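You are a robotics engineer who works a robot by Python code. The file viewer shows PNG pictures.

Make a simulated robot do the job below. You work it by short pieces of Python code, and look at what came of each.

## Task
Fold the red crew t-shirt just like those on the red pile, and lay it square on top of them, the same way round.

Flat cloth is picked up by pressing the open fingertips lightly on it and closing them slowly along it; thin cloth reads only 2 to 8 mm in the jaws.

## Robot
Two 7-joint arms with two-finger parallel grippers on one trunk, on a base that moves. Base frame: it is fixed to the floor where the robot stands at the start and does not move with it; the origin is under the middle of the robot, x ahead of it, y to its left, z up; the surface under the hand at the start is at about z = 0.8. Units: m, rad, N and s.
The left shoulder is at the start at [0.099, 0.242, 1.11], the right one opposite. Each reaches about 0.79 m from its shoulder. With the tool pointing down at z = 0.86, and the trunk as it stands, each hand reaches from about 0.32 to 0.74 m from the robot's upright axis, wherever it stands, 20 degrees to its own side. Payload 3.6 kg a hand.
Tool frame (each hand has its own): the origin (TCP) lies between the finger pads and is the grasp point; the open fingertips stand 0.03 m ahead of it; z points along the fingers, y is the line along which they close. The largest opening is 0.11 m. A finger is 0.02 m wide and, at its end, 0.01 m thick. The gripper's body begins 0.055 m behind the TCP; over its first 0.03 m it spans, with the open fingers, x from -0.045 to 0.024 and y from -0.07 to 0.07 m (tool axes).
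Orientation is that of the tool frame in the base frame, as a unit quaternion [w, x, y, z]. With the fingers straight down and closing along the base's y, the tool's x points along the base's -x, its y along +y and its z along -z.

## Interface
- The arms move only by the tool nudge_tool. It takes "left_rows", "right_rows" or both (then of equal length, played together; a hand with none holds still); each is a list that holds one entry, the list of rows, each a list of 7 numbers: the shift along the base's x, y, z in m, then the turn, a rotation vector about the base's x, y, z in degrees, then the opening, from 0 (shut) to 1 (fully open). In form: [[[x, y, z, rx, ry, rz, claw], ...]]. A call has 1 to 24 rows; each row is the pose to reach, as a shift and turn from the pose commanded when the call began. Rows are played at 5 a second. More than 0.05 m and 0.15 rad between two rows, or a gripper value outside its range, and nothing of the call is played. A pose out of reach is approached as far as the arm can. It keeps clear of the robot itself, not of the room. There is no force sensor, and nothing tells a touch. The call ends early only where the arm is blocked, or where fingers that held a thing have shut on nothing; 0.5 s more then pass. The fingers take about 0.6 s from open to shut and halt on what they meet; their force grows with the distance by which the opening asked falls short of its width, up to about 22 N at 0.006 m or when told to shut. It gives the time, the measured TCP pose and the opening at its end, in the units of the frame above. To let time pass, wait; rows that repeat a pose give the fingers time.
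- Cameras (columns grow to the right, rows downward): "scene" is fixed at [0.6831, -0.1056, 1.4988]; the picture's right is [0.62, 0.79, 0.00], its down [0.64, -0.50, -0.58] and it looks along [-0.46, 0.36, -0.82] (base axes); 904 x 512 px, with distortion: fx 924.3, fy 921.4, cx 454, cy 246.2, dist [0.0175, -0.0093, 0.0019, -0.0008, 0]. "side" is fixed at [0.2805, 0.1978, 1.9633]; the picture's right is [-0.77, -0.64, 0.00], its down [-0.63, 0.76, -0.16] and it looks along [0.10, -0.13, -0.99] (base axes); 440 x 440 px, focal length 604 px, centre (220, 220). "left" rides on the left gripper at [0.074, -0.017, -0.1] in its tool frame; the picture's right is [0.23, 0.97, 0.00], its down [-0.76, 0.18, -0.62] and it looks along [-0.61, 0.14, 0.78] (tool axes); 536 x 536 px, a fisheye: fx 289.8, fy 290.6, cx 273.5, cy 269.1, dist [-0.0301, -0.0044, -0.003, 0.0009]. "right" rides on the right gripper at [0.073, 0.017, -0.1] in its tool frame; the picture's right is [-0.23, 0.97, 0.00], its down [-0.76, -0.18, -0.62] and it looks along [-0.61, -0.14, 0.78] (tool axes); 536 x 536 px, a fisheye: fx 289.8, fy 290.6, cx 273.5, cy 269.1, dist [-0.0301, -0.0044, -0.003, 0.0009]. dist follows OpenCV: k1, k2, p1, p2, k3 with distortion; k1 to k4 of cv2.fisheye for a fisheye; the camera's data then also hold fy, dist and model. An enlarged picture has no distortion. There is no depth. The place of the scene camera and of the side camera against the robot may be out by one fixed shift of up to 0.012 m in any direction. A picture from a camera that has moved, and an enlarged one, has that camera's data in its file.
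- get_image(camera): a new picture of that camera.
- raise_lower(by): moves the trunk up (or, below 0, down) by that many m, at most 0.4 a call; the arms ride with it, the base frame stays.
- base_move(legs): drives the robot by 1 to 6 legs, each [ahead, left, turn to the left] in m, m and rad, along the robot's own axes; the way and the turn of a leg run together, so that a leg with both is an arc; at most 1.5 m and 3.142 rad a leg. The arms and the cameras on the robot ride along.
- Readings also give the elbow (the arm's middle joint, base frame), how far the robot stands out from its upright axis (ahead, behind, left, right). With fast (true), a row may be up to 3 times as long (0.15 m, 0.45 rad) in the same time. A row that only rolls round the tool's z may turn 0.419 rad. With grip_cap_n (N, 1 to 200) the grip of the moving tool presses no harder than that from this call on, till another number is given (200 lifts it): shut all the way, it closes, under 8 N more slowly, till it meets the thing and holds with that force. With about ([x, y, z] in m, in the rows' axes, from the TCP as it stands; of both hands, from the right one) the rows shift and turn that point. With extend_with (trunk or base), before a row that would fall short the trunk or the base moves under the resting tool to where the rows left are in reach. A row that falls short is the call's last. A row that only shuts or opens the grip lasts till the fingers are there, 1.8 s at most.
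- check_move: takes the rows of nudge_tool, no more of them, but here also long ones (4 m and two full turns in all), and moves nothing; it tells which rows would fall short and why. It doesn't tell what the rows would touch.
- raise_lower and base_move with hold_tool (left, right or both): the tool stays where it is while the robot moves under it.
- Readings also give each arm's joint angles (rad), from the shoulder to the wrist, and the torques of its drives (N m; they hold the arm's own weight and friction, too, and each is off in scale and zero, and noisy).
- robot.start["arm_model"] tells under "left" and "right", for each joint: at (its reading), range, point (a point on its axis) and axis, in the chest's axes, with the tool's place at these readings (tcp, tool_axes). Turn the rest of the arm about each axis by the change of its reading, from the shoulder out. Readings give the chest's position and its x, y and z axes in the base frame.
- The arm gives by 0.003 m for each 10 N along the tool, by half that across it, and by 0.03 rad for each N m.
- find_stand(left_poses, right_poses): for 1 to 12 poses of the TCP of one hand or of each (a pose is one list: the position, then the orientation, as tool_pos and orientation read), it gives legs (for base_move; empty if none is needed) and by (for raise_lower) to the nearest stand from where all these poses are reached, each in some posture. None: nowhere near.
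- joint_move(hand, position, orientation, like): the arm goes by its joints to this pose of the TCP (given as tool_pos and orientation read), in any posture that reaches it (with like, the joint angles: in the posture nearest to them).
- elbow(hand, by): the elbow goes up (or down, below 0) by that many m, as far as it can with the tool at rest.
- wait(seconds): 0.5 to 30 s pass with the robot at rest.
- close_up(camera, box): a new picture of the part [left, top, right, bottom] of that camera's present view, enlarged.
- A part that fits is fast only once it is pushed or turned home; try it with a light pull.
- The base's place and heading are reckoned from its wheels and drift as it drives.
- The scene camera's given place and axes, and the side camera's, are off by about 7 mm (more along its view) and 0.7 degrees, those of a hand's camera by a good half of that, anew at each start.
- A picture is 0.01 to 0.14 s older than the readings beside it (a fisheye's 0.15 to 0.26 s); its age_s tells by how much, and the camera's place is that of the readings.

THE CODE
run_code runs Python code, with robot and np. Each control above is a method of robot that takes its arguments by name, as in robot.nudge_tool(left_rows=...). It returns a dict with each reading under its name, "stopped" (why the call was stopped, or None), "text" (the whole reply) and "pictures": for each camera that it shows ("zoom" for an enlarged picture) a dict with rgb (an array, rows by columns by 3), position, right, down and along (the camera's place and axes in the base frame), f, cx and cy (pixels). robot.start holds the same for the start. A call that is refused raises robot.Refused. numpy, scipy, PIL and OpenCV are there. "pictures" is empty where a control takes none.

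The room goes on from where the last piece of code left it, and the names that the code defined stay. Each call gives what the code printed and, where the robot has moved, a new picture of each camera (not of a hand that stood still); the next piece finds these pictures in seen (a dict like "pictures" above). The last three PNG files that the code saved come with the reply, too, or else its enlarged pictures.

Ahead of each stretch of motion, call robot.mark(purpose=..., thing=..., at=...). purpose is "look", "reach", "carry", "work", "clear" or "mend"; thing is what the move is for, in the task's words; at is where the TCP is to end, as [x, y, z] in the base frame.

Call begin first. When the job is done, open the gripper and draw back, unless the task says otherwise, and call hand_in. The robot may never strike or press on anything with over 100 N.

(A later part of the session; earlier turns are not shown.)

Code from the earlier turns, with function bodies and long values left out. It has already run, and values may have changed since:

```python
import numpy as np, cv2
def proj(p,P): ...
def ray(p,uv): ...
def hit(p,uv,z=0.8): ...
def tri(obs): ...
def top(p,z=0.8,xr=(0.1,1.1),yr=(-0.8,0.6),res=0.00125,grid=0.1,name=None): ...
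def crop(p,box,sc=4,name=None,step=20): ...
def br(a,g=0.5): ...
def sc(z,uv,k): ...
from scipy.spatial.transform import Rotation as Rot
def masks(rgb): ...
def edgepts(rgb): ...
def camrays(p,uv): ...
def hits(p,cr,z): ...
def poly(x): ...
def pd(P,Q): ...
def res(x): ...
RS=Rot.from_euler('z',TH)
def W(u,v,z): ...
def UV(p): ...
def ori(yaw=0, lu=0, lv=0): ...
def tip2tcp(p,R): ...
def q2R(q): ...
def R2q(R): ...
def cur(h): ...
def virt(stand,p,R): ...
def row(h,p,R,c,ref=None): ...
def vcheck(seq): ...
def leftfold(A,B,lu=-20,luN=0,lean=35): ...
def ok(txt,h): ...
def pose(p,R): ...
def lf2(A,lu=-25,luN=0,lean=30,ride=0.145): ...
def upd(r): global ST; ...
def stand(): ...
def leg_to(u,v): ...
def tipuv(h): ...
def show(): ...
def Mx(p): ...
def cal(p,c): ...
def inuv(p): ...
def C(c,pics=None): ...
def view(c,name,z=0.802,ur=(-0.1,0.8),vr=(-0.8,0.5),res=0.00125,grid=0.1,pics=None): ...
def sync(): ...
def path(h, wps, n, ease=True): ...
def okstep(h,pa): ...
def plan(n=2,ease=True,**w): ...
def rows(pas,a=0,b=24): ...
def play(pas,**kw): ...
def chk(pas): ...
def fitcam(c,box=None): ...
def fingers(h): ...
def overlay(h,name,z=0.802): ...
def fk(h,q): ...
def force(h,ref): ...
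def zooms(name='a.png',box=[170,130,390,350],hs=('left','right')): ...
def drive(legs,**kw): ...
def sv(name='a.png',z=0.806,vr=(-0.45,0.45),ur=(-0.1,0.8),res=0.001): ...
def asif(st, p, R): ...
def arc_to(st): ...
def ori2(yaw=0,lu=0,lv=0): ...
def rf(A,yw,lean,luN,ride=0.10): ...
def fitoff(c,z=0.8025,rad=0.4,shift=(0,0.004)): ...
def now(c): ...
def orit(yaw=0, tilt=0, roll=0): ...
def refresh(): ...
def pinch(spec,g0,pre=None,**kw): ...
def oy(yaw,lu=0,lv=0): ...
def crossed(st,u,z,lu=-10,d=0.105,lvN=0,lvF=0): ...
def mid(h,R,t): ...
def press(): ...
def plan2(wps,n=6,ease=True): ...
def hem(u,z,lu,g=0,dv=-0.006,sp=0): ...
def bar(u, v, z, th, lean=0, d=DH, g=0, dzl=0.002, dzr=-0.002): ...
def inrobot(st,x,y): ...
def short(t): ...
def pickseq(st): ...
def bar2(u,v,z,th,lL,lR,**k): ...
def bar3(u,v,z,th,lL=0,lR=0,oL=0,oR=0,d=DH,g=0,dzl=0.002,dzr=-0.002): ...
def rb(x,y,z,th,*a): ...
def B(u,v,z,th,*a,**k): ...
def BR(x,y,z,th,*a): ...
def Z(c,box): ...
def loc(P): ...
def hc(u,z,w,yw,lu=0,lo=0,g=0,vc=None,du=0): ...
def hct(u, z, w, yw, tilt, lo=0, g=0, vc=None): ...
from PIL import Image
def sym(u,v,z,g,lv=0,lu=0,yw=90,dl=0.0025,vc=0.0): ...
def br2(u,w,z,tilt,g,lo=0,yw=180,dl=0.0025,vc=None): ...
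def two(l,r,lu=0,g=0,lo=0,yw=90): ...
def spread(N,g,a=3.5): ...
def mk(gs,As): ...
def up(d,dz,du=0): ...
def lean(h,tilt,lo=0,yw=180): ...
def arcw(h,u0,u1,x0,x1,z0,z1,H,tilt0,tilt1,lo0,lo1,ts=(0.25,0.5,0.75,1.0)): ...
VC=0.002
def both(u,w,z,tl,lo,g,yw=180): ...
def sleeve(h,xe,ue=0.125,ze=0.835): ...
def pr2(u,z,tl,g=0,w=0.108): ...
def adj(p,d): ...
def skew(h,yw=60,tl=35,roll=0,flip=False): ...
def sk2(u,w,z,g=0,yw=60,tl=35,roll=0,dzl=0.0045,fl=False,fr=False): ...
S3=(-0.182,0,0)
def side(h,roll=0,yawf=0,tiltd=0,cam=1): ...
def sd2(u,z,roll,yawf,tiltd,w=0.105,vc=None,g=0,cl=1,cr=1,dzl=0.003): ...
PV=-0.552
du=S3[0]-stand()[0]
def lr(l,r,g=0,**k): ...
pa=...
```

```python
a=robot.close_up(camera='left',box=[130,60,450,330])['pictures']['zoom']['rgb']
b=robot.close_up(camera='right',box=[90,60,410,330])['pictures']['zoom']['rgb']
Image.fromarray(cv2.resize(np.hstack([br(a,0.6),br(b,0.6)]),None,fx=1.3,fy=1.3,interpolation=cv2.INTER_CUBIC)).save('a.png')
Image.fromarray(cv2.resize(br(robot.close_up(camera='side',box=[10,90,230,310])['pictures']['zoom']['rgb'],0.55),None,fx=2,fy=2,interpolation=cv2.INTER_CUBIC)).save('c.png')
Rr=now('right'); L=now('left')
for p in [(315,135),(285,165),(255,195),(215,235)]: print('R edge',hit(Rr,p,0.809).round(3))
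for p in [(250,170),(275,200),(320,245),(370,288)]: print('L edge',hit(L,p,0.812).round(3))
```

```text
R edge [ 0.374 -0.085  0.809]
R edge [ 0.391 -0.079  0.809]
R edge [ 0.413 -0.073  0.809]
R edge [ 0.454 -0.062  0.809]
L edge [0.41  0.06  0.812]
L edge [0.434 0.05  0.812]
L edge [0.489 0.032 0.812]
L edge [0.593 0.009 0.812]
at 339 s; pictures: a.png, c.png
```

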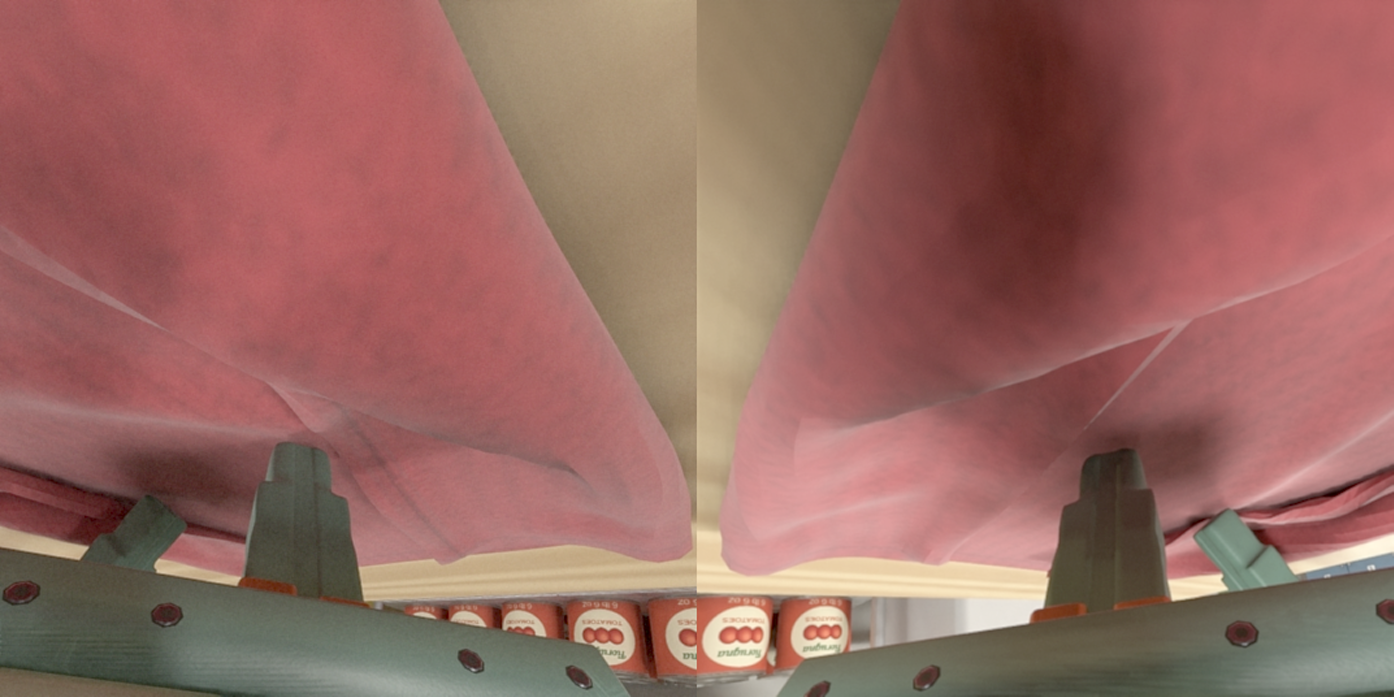

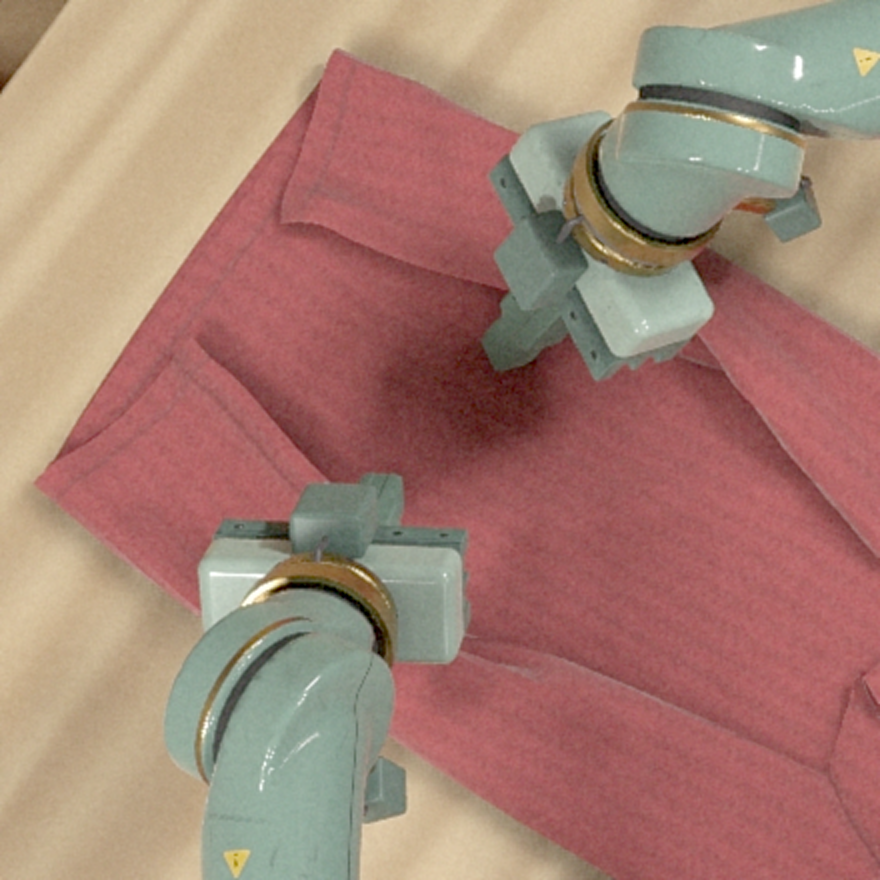

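```python
pa=plan2([(0.25,lr((0.43,0.055,0.842),(0.422,-0.06,0.838))),(0.5,lr((0.425,0.078,0.83),(0.412,-0.088,0.825))),(0.62,lr((0.425,0.077,0.8162),(0.412,-0.087,0.8105))),(1,lr((0.425,0.048,0.8162),(0.412,-0.048,0.8105)))],n=10,ease=False)
if chk(pa):
    play(pa); show(); print(press())
    robot.mark(purpose='reach',thing='hem of the red t-shirt',at=list(W(0.55,0.11,0.87)))
    pb=plan2([(0.3,lr((0.43,0.052,0.85),(0.418,-0.052,0.846),0.01)),(1,sk2(0.555,0.1,0.845,0.045))],n=7)
    if chk(pb): play(pb)
    refresh()
    a=overlay('left',None,0.812); b=overlay('right',None,0.81); Image.fromarray(np.hstack([a,b])).save('a.png')
    sv('b.png',z=0.81)
```

```text
10 rows: every row is in reach
stand [-0.183 -0.002 -0.606] t 341.8 chest [0.0454, 0.0595, 1.1151]
left tip [0.425  0.0483 0.8166] open 0.0 q [1.436, 0.56, -1.415, 1.564, 1.607, -1.082, 0.22] tau [14.5, 1.04, 6.81, 1.31, 0.06, 0.59, -0.11]
right tip [ 0.4119 -0.0478  0.8107] open 0.0 q [1.248, 0.536, -1.18, 1.614, -2.316, 1.251, 2.691] tau [14.1, 0.18, 5.45, 2.89, -0.04, -0.4, 0.14]
{'left': 0.0004, 'right': 0.0002}
7 rows: every row is in reach
at 344 s; pictures: scene, right, left, side, a.png, b.png
```

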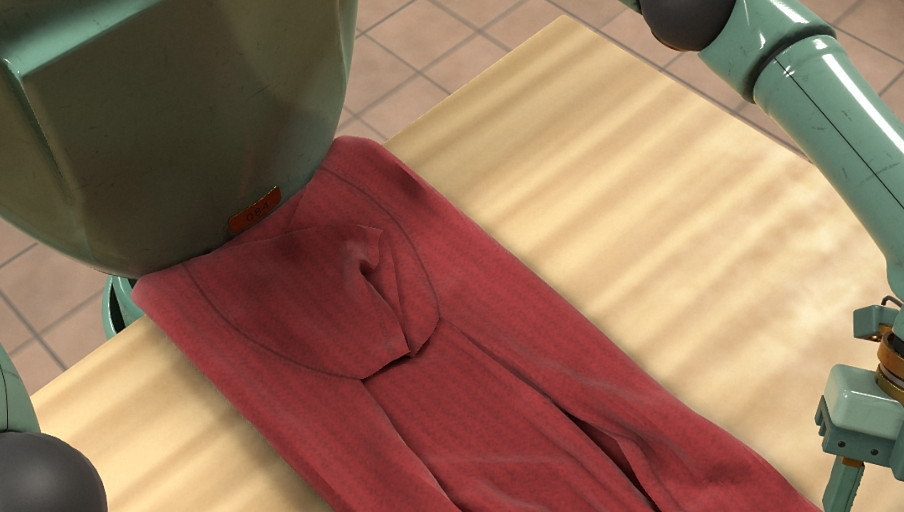

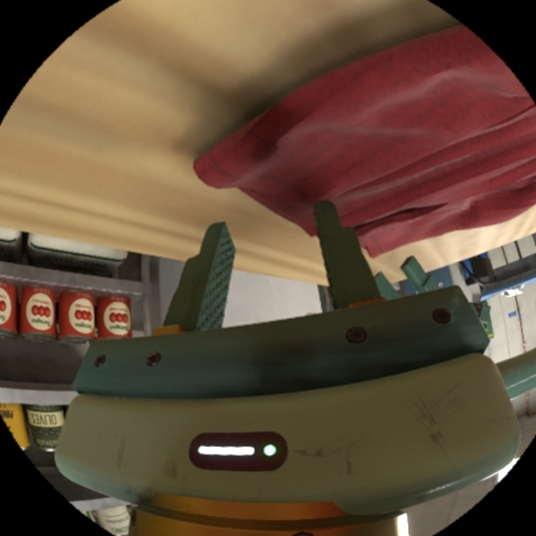

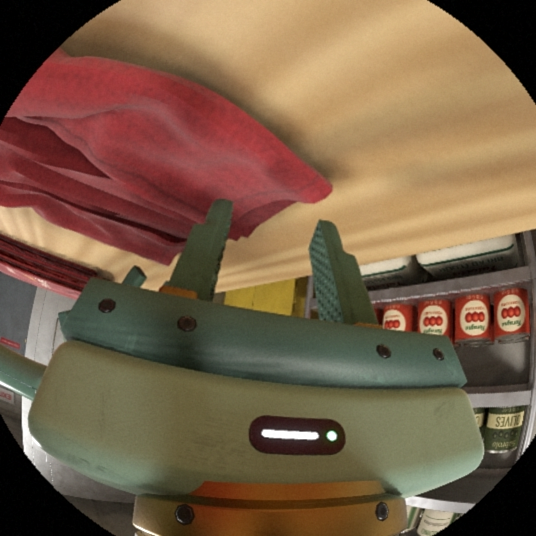

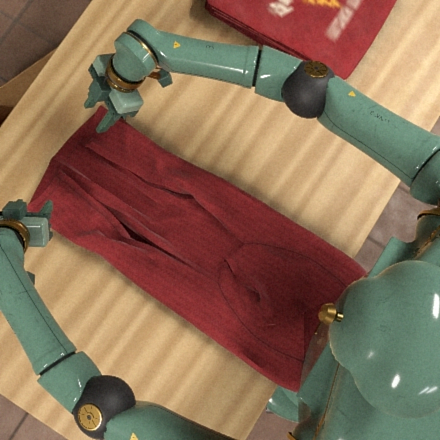

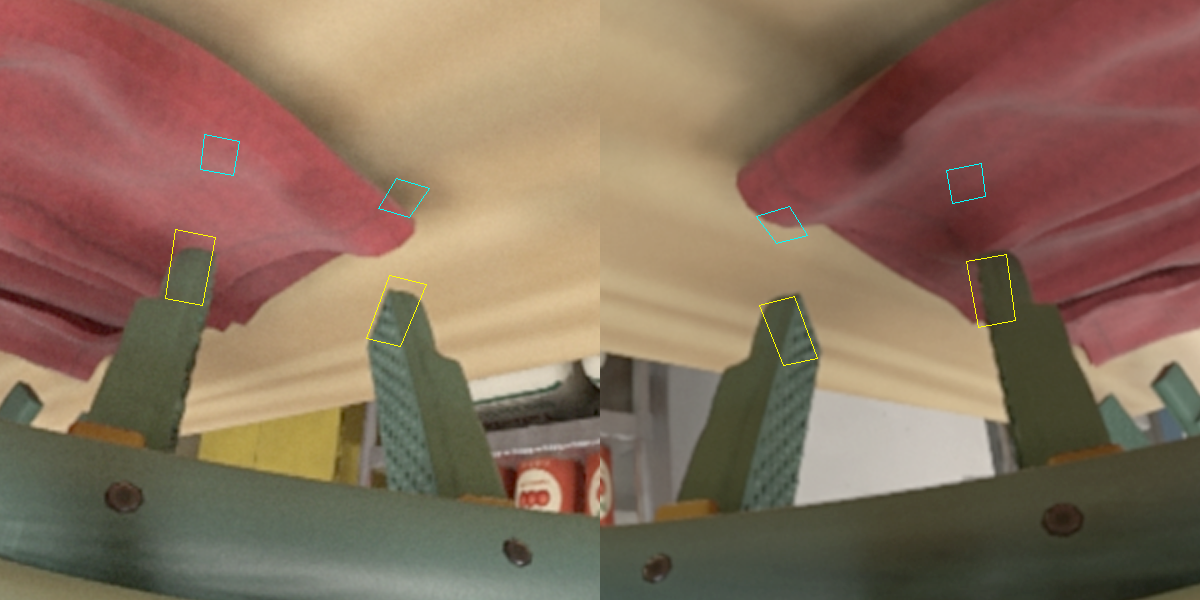

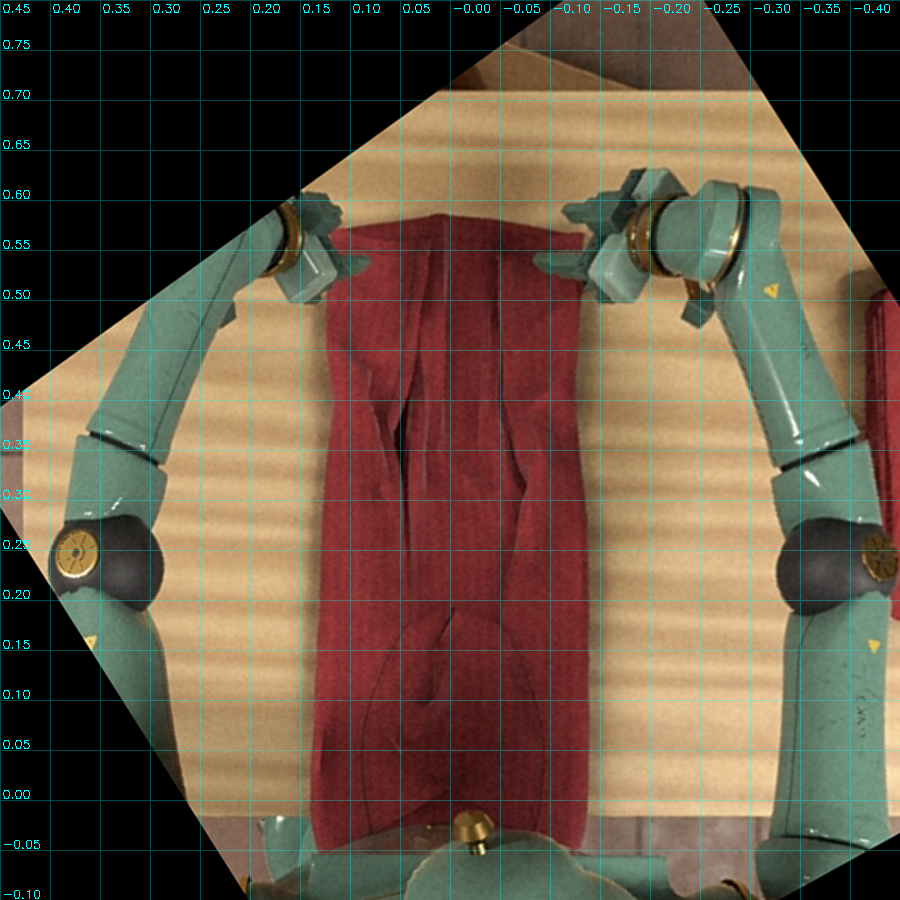

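```python
robot.mark(purpose='mend',thing='ridged middle of the red t-shirt strip',at=list(W(0.41,0.135,0.843)))
pa=plan2([(0.55,lr((0.43,0.095,0.845),(0.425,-0.10,0.842),0.0)),(1,lr((0.42,0.092,0.8152),(0.415,-0.098,0.8095)))],n=7)
if chk(pa):
    play(pa); print(press())
    pb=plan2([(1,lr((0.42,0.114,0.8152),(0.415,-0.116,0.8095)))],n=5)
    play(pb); show(); print(press())
    sv('b.png',z=0.81)
```

```text
7 rows: every row is in reach
{'left': 0.0011, 'right': -0.0002}
stand [-0.183 -0.002 -0.606] t 346.9 chest [0.0456, 0.0595, 1.1147]
left tip [0.4197 0.1137 0.8164] open 0.0 q [1.403, 0.733, -1.381, 1.639, 1.674, -1.061, 0.091] tau [13.19, 3.02, 6.56, 0.73, 0.07, 0.16, -0.12]
right tip [ 0.415  -0.1156  0.8094] open 0.0 q [1.229, 0.691, -1.145, 1.635, -2.185, 1.223, 2.553] tau [12.84, 2.05, 5.92, 1.83, 0.08, -0.39, 0.02]
{'left': 0.0012, 'right': -0.0001}
at 347 s; pictures: scene, right, left, side, b.png
```

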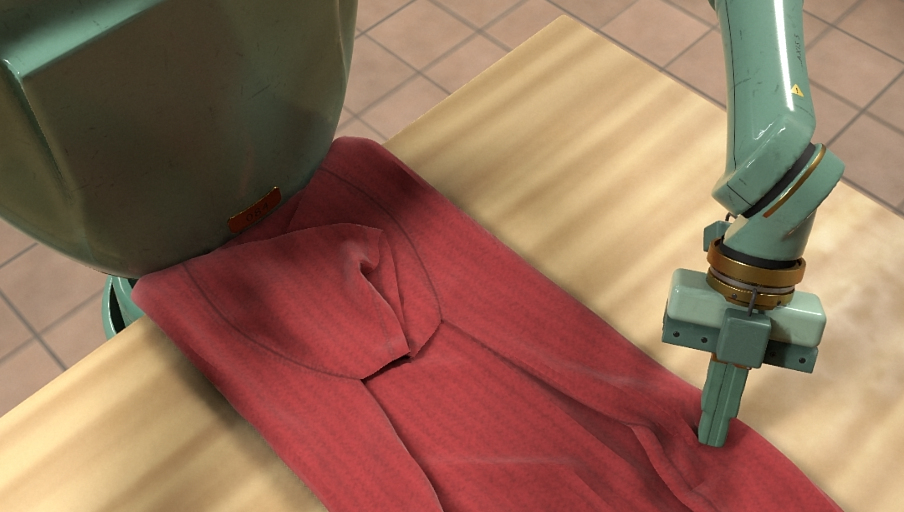

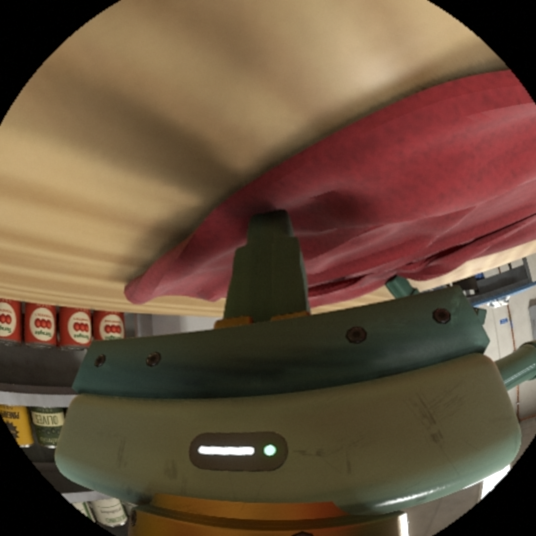

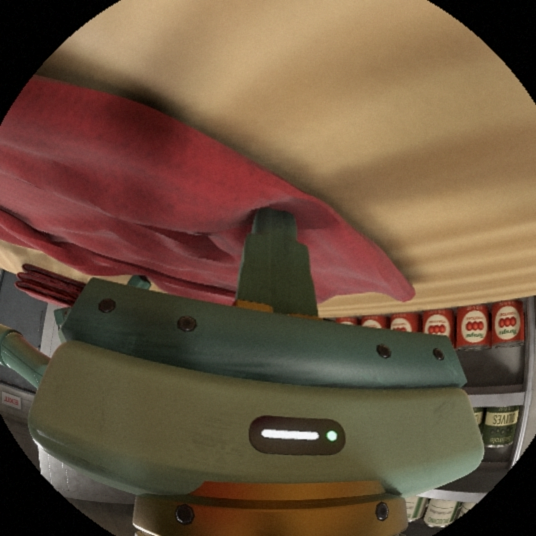

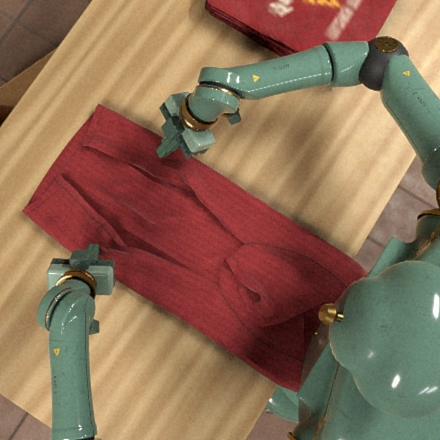

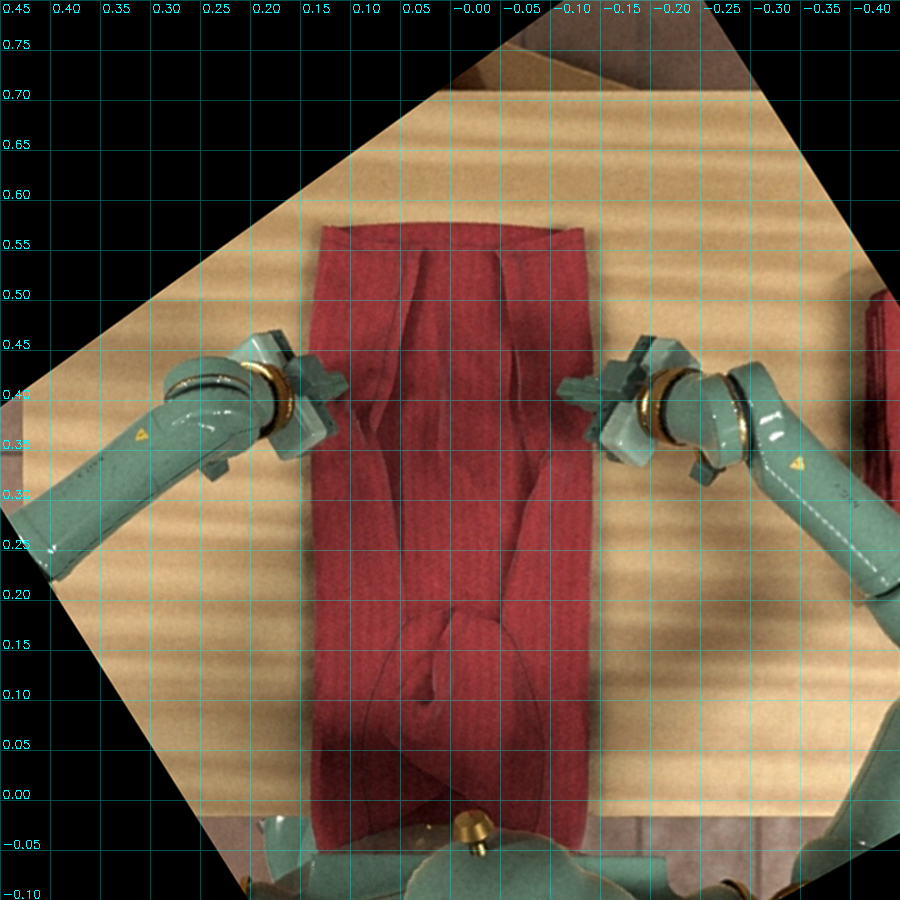

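```python
def skew2(h,yw=60,tl=35,roll=0,dip=0):
    s_=1 if h=='left' else -1
    c=RS.apply([np.sin(np.radians(yw)),s_*np.cos(np.radians(yw)),0]); ax=np.cross([0,0,1],c)
    return RS*Rot.from_euler('y',-roll,degrees=True)*RS.inv()*Rot.from_rotvec(ax*np.radians(dip))*orit(-s_*yw,-tl)
def lr2(l,r,g=0,**k): return dict(left=(l,skew2('left',**k),g),right=(r,skew2('right',**k),g))
for yw,tl in ((60,35),(57,38),(55,40),(52,40)):
    d=lr2((0.566,0.093,0.812),(0.565,-0.098,0.805),yw=yw,tl=tl,dip=6)
    print(yw,tl,vcheck([(tuple(stand()),d)])['text'][:300])
R=skew2('left',dip=6); print(RS.inv().apply(R.apply([0,1,0])))
sv('b.png',z=0.808,vr=(-0.2,0.2),ur=(0.45,0.65),res=0.0004)
```

```text
60 35 left hand would fall short: row 1 (row 1: the arm is stretched; short by 0.012 m and 0.0 rad; the last pose is in reach with the trunk moved by -0.15 m; with extend_with the robot looks for a place from which the rows are in reach)
right hand would fall short: row 1 (row 1: the arm is stretched; sho
57 38 every row is in reach
55 40 every row is in reach
52 40 every row is in reach
[ 0.86128123  0.49726095 -0.10452846]
at 347 s; pictures: scene, side, b.png
```

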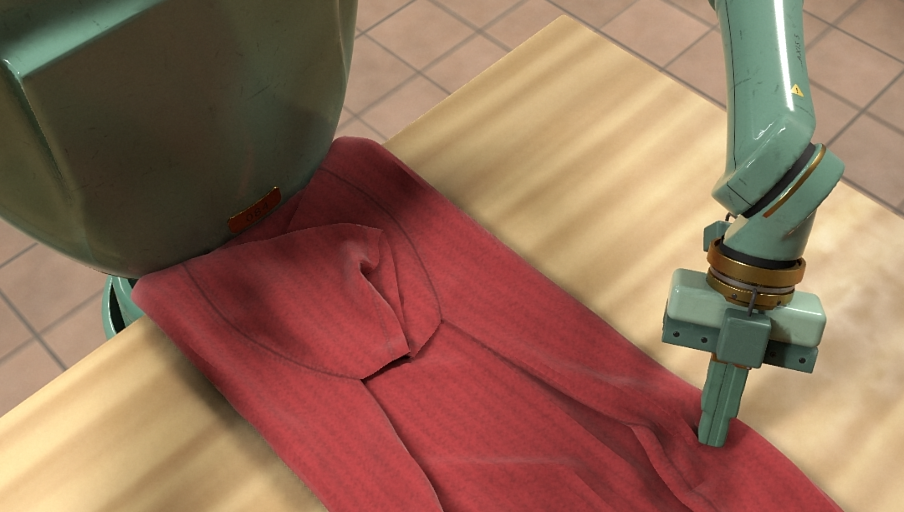

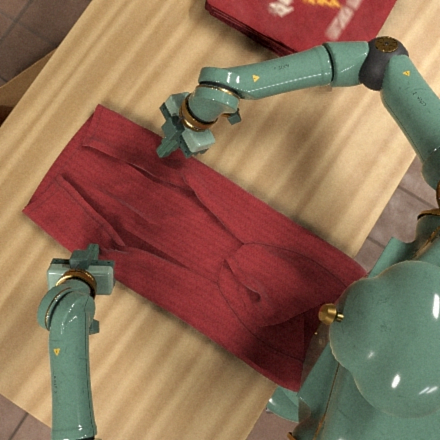

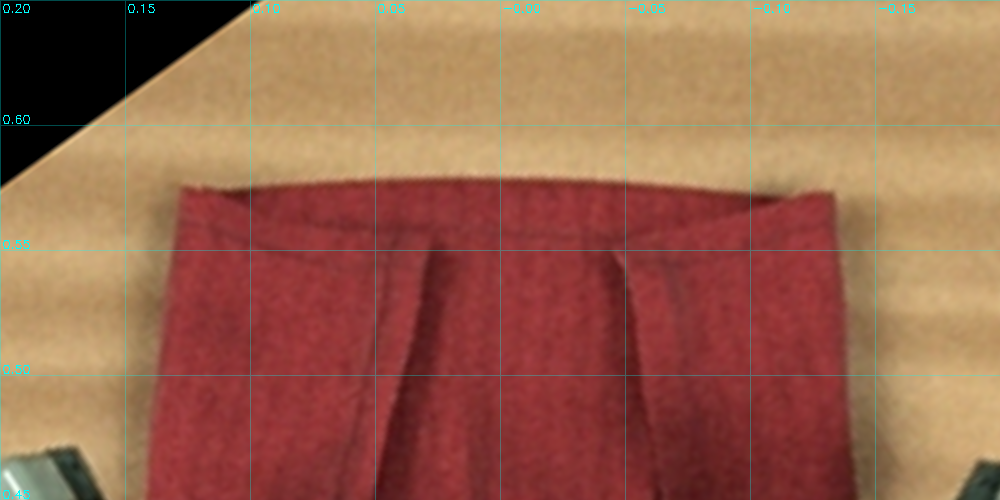

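```python
robot.mark(purpose='reach',thing='hem of the red t-shirt',at=list(W(0.553,0.105,0.835)))
K=dict(yw=56,tl=39,dip=6)
pa=plan2([(0.25,lr((0.428,0.113,0.845),(0.423,-0.115,0.84),0.01)),(0.75,lr2((0.555,0.09,0.84),(0.554,-0.095,0.835),0.046,**K)),(1,lr2((0.565,0.088,0.8125),(0.563,-0.094,0.806),0.046,**K))],n=9)
if chk(pa):
    play(pa); show(); print(press())
    refresh(); zooms('a.png',[170,130,390,330])
    sv('b.png',z=0.808,vr=(-0.25,0.25),ur=(0.35,0.65),res=0.0005)
```

```text
10 rows: every row is in reach
left off by [-0.0001 -0.0003  0.0074]
stand [-0.183 -0.002 -0.606] t 349.5 chest [0.0431, 0.0591, 1.1159]
left tip [0.5652 0.0877 0.82  ] open 0.0454 q [1.503, 0.148, -1.171, 0.436, 2.053, -1.211, -0.55] tau [11.32, 1.46, 0.5, 0.11, -0.57, -0.17, 0.07]
right tip [ 0.5626 -0.0938  0.81  ] open 0.0454 q [1.482, 0.105, -1.035, 0.351, -1.871, 1.251, 1.841] tau [14.47, 0.13, 0.56, 0.87, -0.29, -0.25, 0.12]
{'left': 0.0075, 'right': 0.004}
at 349 s; pictures: scene, right, left, side, a.png, b.png
```

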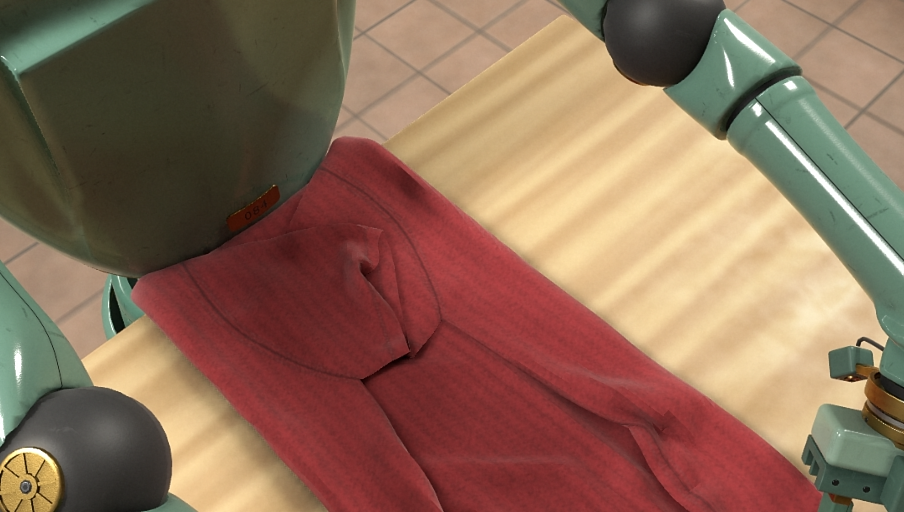

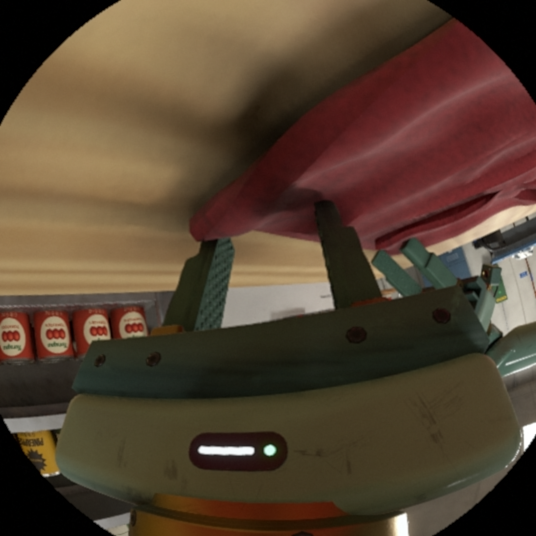

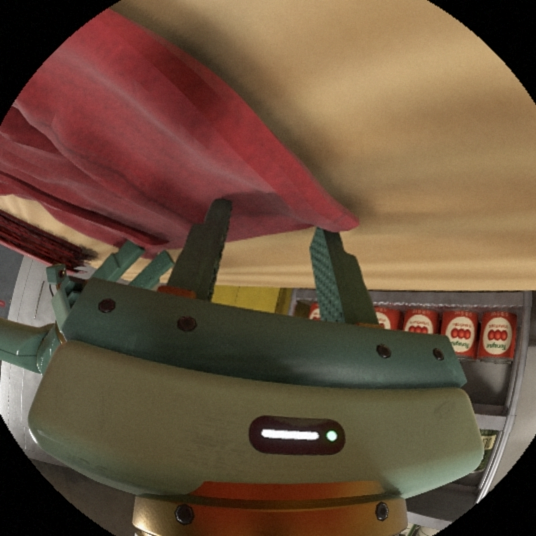

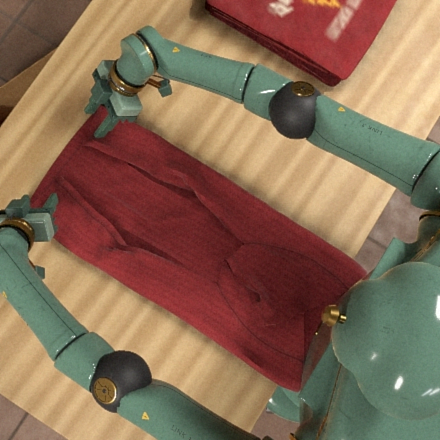

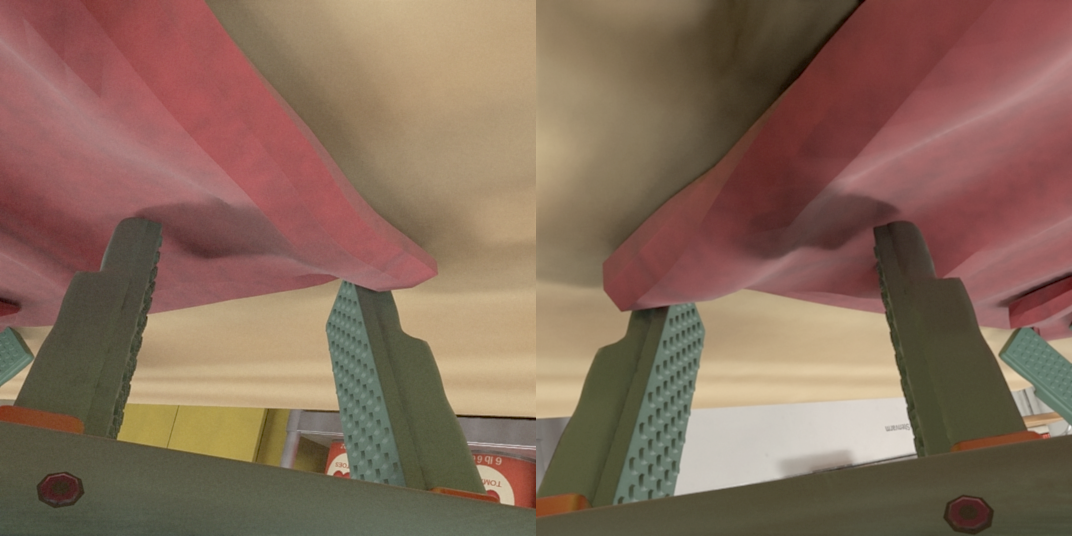

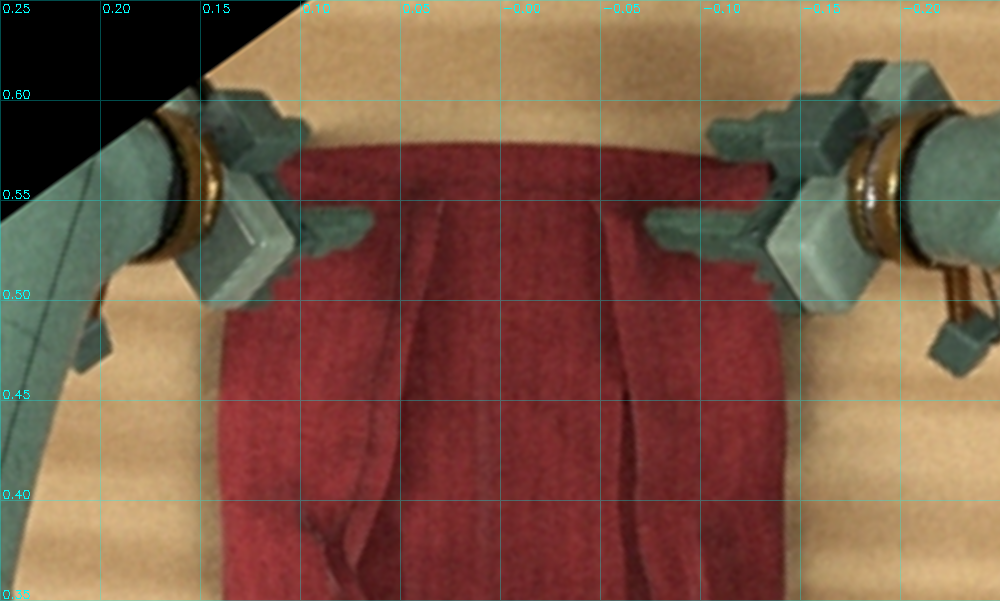

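```python
pinch({'left':(-0.002,0,0),'right':(-0.002,0,0)},0.046,pre={'left':0.0038,'right':0.001}); show(); print(press())
refresh(); zooms('a.png',[170,130,390,330])
sv('b.png',z=0.808,vr=(-0.25,0.25),ur=(0.35,0.65),res=0.0005)
```

```text
stand [-0.183 -0.002 -0.606] t 355.1 chest [0.0449, 0.0595, 1.1154]
left tip [0.5635 0.0871 0.819 ] open 0.0034 q [1.497, 0.164, -1.171, 0.471, 2.046, -1.216, -0.515] tau [16.25, 1.5, 2.37, 1.32, -0.02, 0.25, -0.03]
right tip [ 0.5612 -0.0937  0.8091] open 0.0034 q [1.459, 0.148, -1.047, 0.456, -1.887, 1.241, 1.909] tau [15.54, -0.1, 1.35, 1.7, -0.05, -0.04, 0.04]
{'left': 0.0027, 'right': 0.0021}
at 355 s; pictures: scene, right, left, side, a.png, b.png
```

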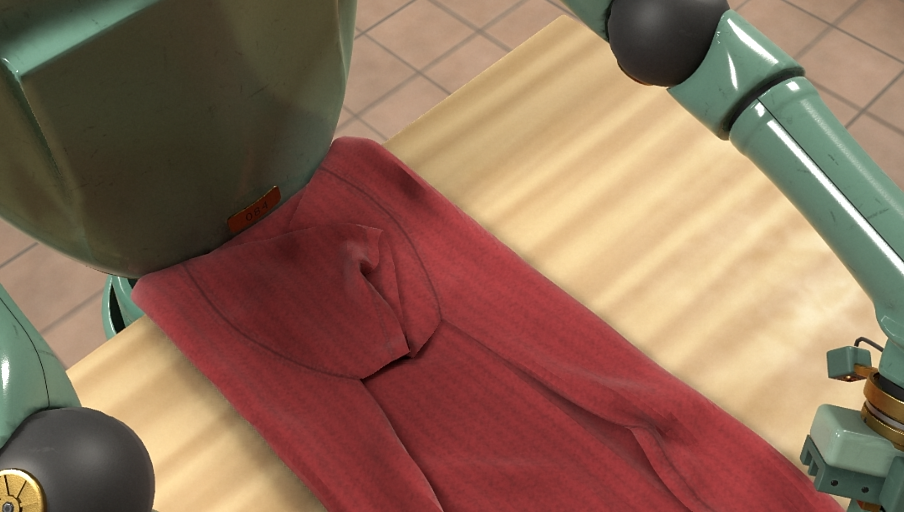

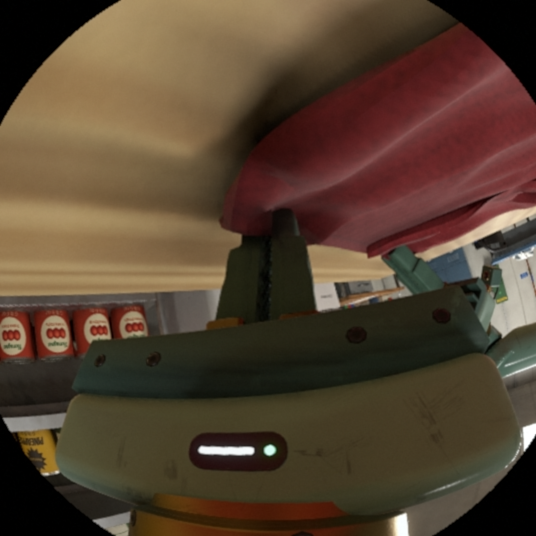

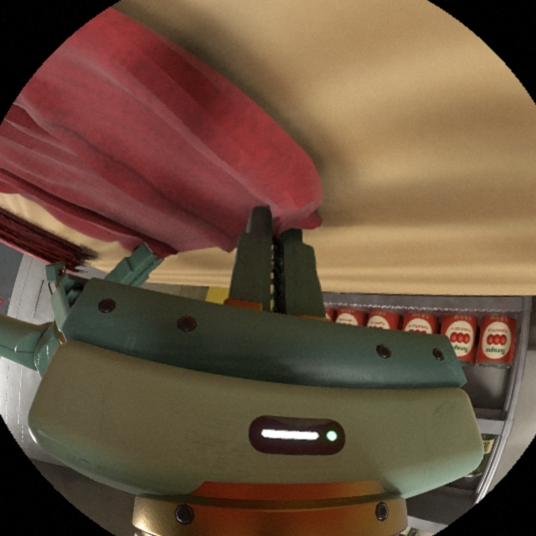

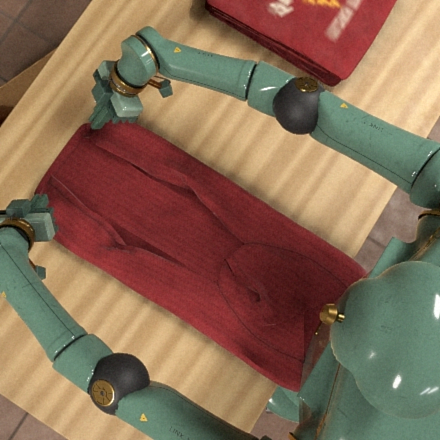

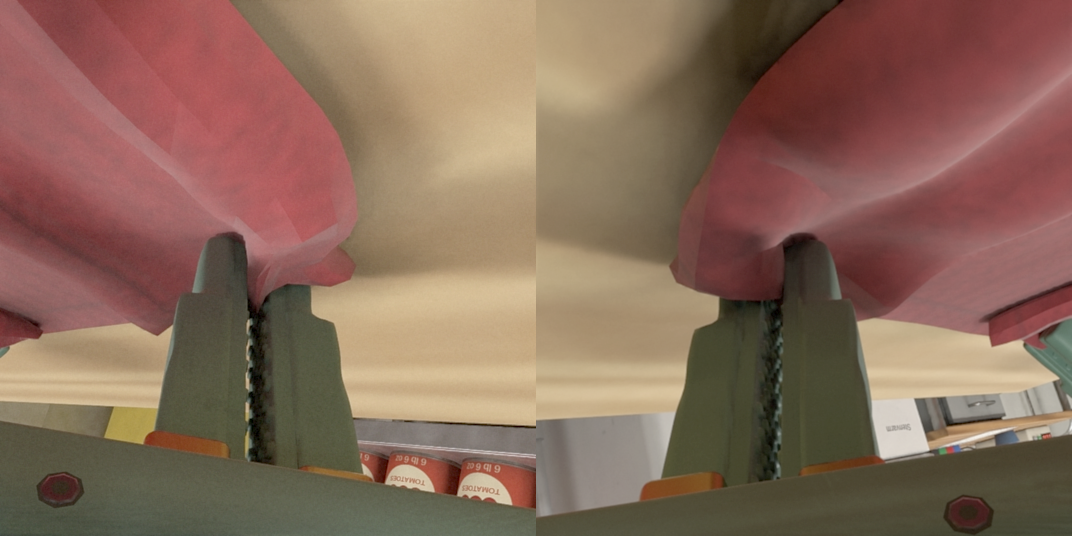

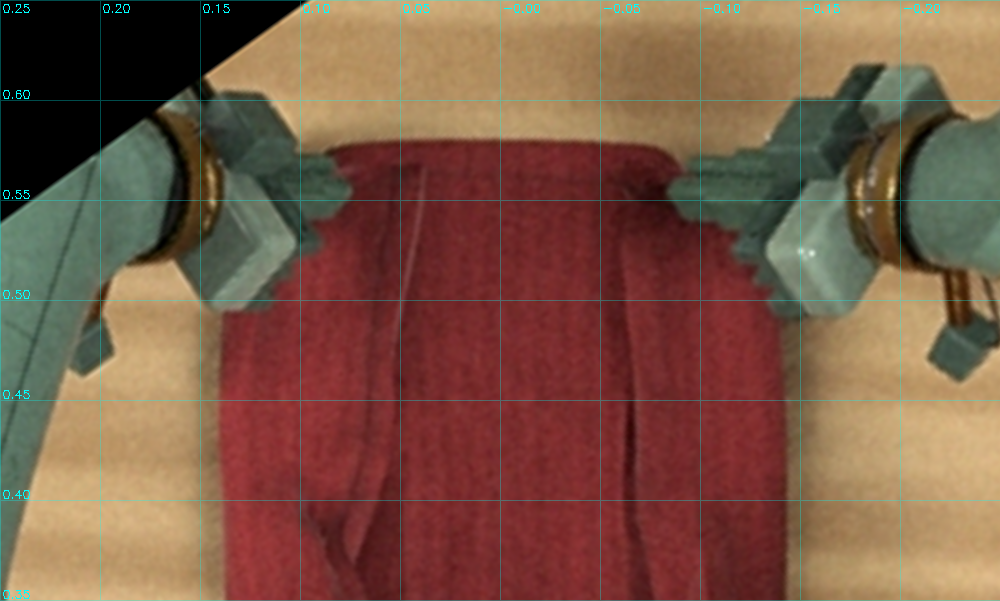

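```python
robot.mark(purpose='work',thing='hem half of the red t-shirt, folded toward the shoulders',at=list(W(-0.04,0.1,0.85)))
pa=plan2([(1,lr2((0.55,0.09,0.872),(0.549,-0.094,0.864),0,roll=10,**K))],n=4)
if chk(pa):
    play(pa); show()
refresh(); zooms('a.png',[120,90,440,380])
sv('b.png',z=0.83,vr=(-0.25,0.25),ur=(0.3,0.65),res=0.0005)
```

```text
4 rows: every row is in reach
stand [-0.183 -0.002 -0.606] t 356.4 chest [0.046, 0.0597, 1.1145]
left tip [0.55   0.0906 0.8719] open 0.0034 q [1.508, 0.443, -1.286, 1.056, 1.871, -1.011, -0.269] tau [18.45, 0.69, 6.84, 1.11, 0.34, 0.55, -0.14]
right tip [ 0.5492 -0.0939  0.8641] open 0.0033 q [1.395, 0.396, -1.059, 1.04, -2.016, 1.131, 2.264] tau [16.93, 0.66, 4.88, 2.47, 0.28, -0.42, 0.01]
at 357 s; pictures: scene, right, left, side, a.png, b.png
```

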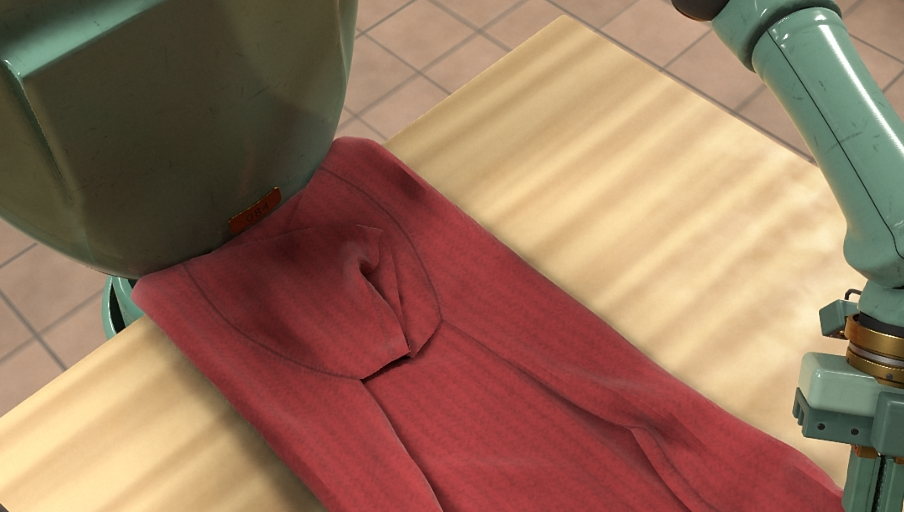

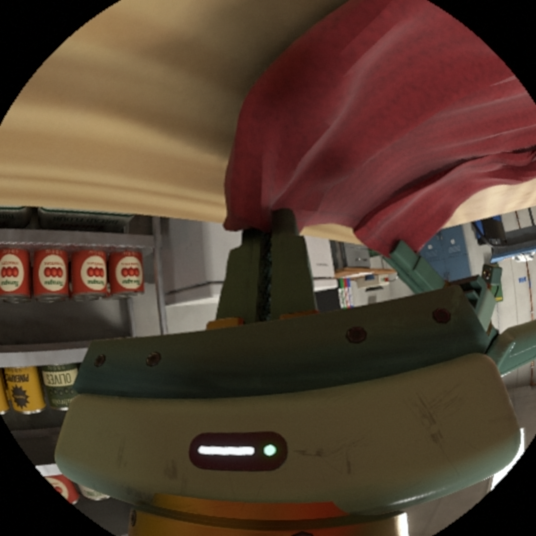

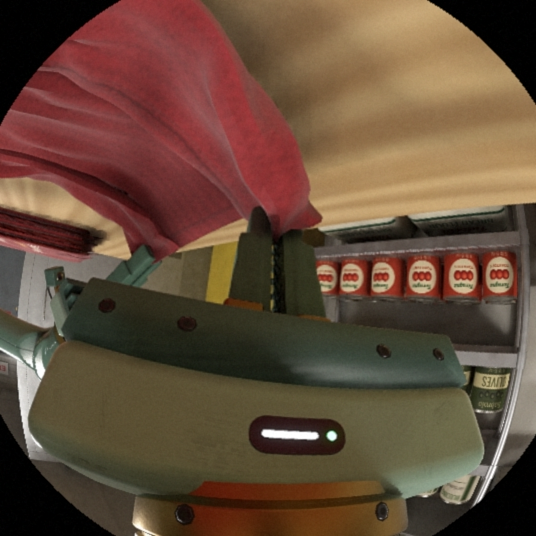

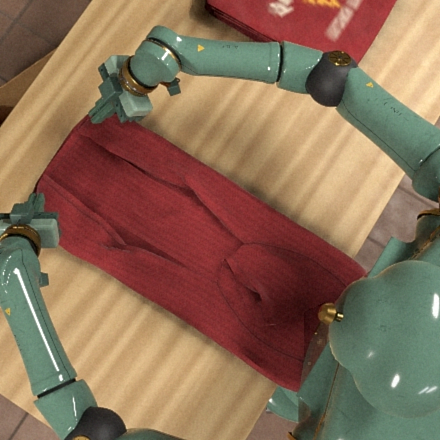

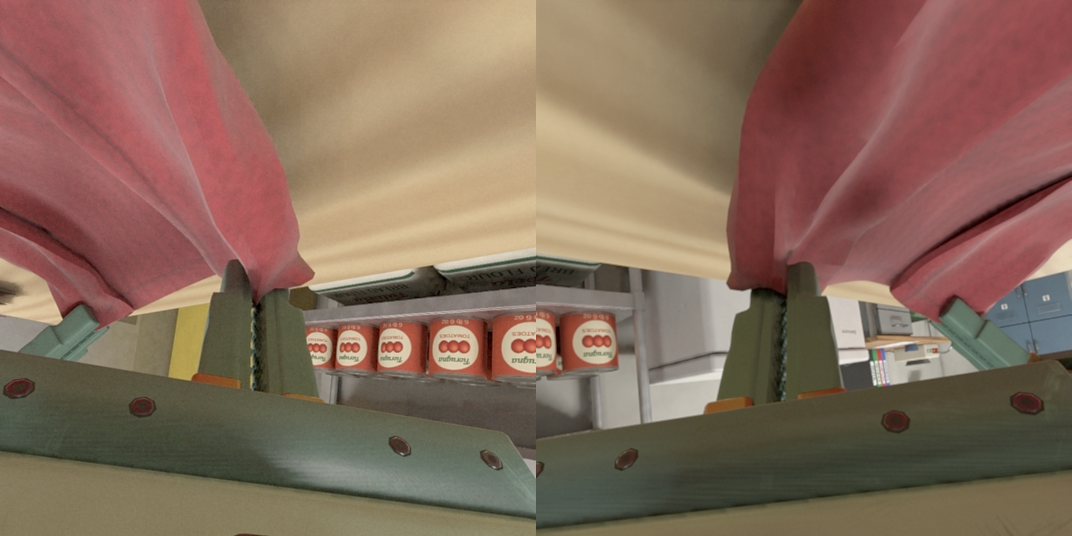

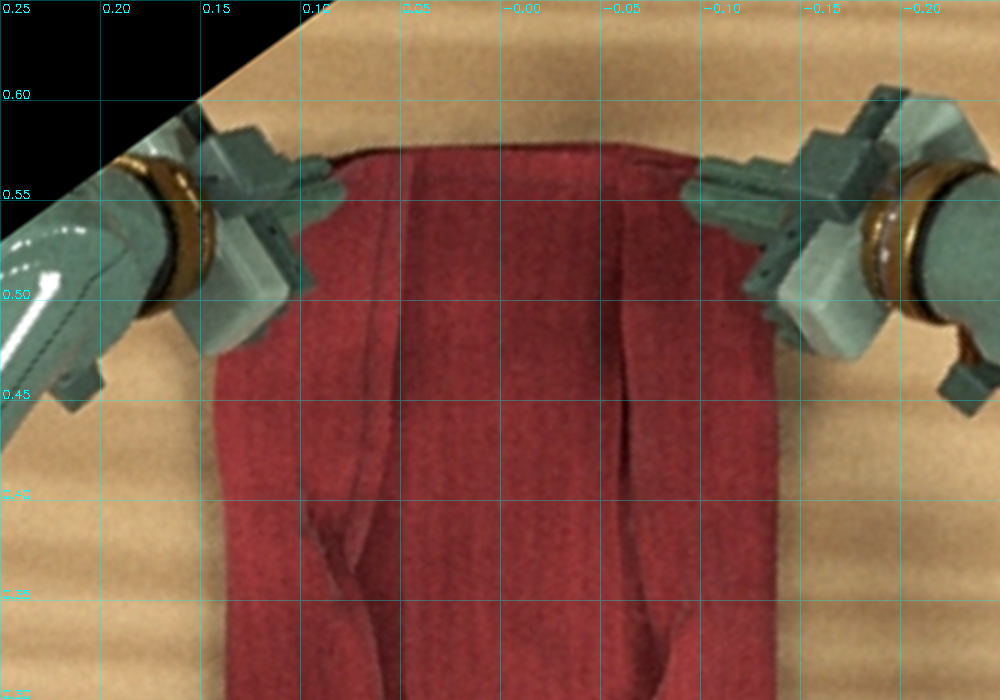

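```python
L=now('left'); Rr=now('right'); Sd=now('side')
imL=cv2.resize(br(seen['left']['rgb'],0.65),None,fx=2,fy=2,interpolation=cv2.INTER_CUBIC); imR=cv2.resize(br(seen['right']['rgb'],0.65),None,fx=2,fy=2,interpolation=cv2.INTER_CUBIC)
for zz,col in ((0.805,(255,255,0)),(0.825,(0,255,0)),(0.845,(0,255,255)),(0.865,(0,0,255))):
    pts=np.array([hit(Sd,proj(Sd,np.array([0.576,v,0.83])),zz) for v in np.linspace(-0.05,0.05,6)])
    for im,c in((imL,L),(imR,Rr)):
        cv2.polylines(im,[(proj(c,pts)*2+.5).round().astype(np.int32)],False,col,1)
Image.fromarray(np.hstack([imL[300:700,100:700],imR[300:700,400:1000]])).resize((1600,533)).save('a.png')
```

```text
at 357 s; pictures: a.png
```

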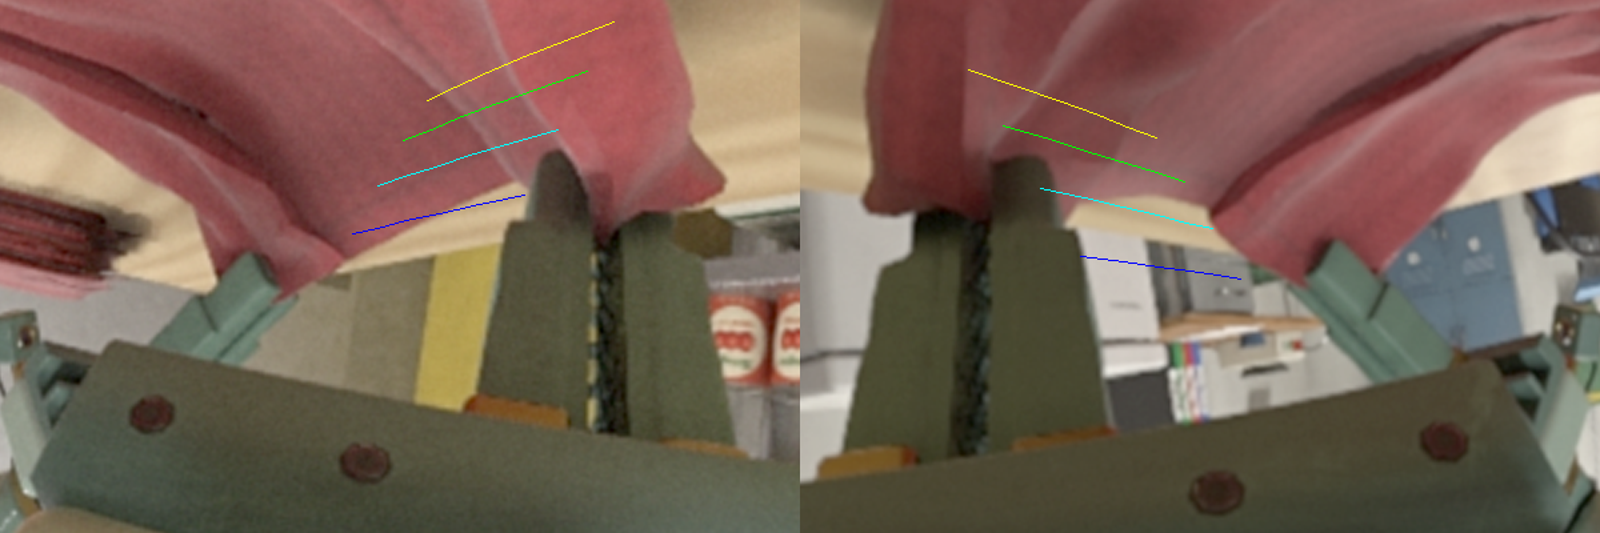

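```python
def hm(u,z,roll,g=0,w=0.092,vc=-0.001,**kk):
    k=dict(K); k.update(kk)
    return lr2((u,vc+w,z+0.005),(u,vc-w,z-0.001),g,roll=roll,**k)
for us in (-0.66,-0.70):
  for rl in (45,55,65):
    S4=(us,0,0)
    seq=[(tuple(stand()),hm(0.51,0.95,25)),(S4,hm(0.51+us+0.183,0.95,25)),(S4,hm(0.0,0.9,rl-12)),(S4,hm(-0.02,0.828,rl)),(S4,hm(-0.06,0.85,rl))]
    t=vcheck(seq)['text']; print(us,rl,' | '.join(l[:150] for l in t.split('\n')))
for rl in (45,55,65): print(RS.inv().apply(skew2('left',roll=rl,**K).apply(np.eye(3))).round(2))
```

```text
-0.66 45 every row is in reach
-0.66 55 every row is in reach
-0.66 65 every row is in reach
-0.7 45 every row is in reach
-0.7 55 every row is in reach
-0.7 65 every row is in reach
[[ 0.1   0.61 -0.79]
 [ 0.66  0.56  0.51]
 [ 0.75 -0.57 -0.35]]
[[ 0.23  0.61 -0.76]
 [ 0.56  0.56  0.62]
 [ 0.8  -0.57 -0.21]]
[[ 0.36  0.61 -0.71]
 [ 0.44  0.56  0.7 ]
 [ 0.82 -0.57 -0.07]]
at 357 s; pictures: scene, side
```

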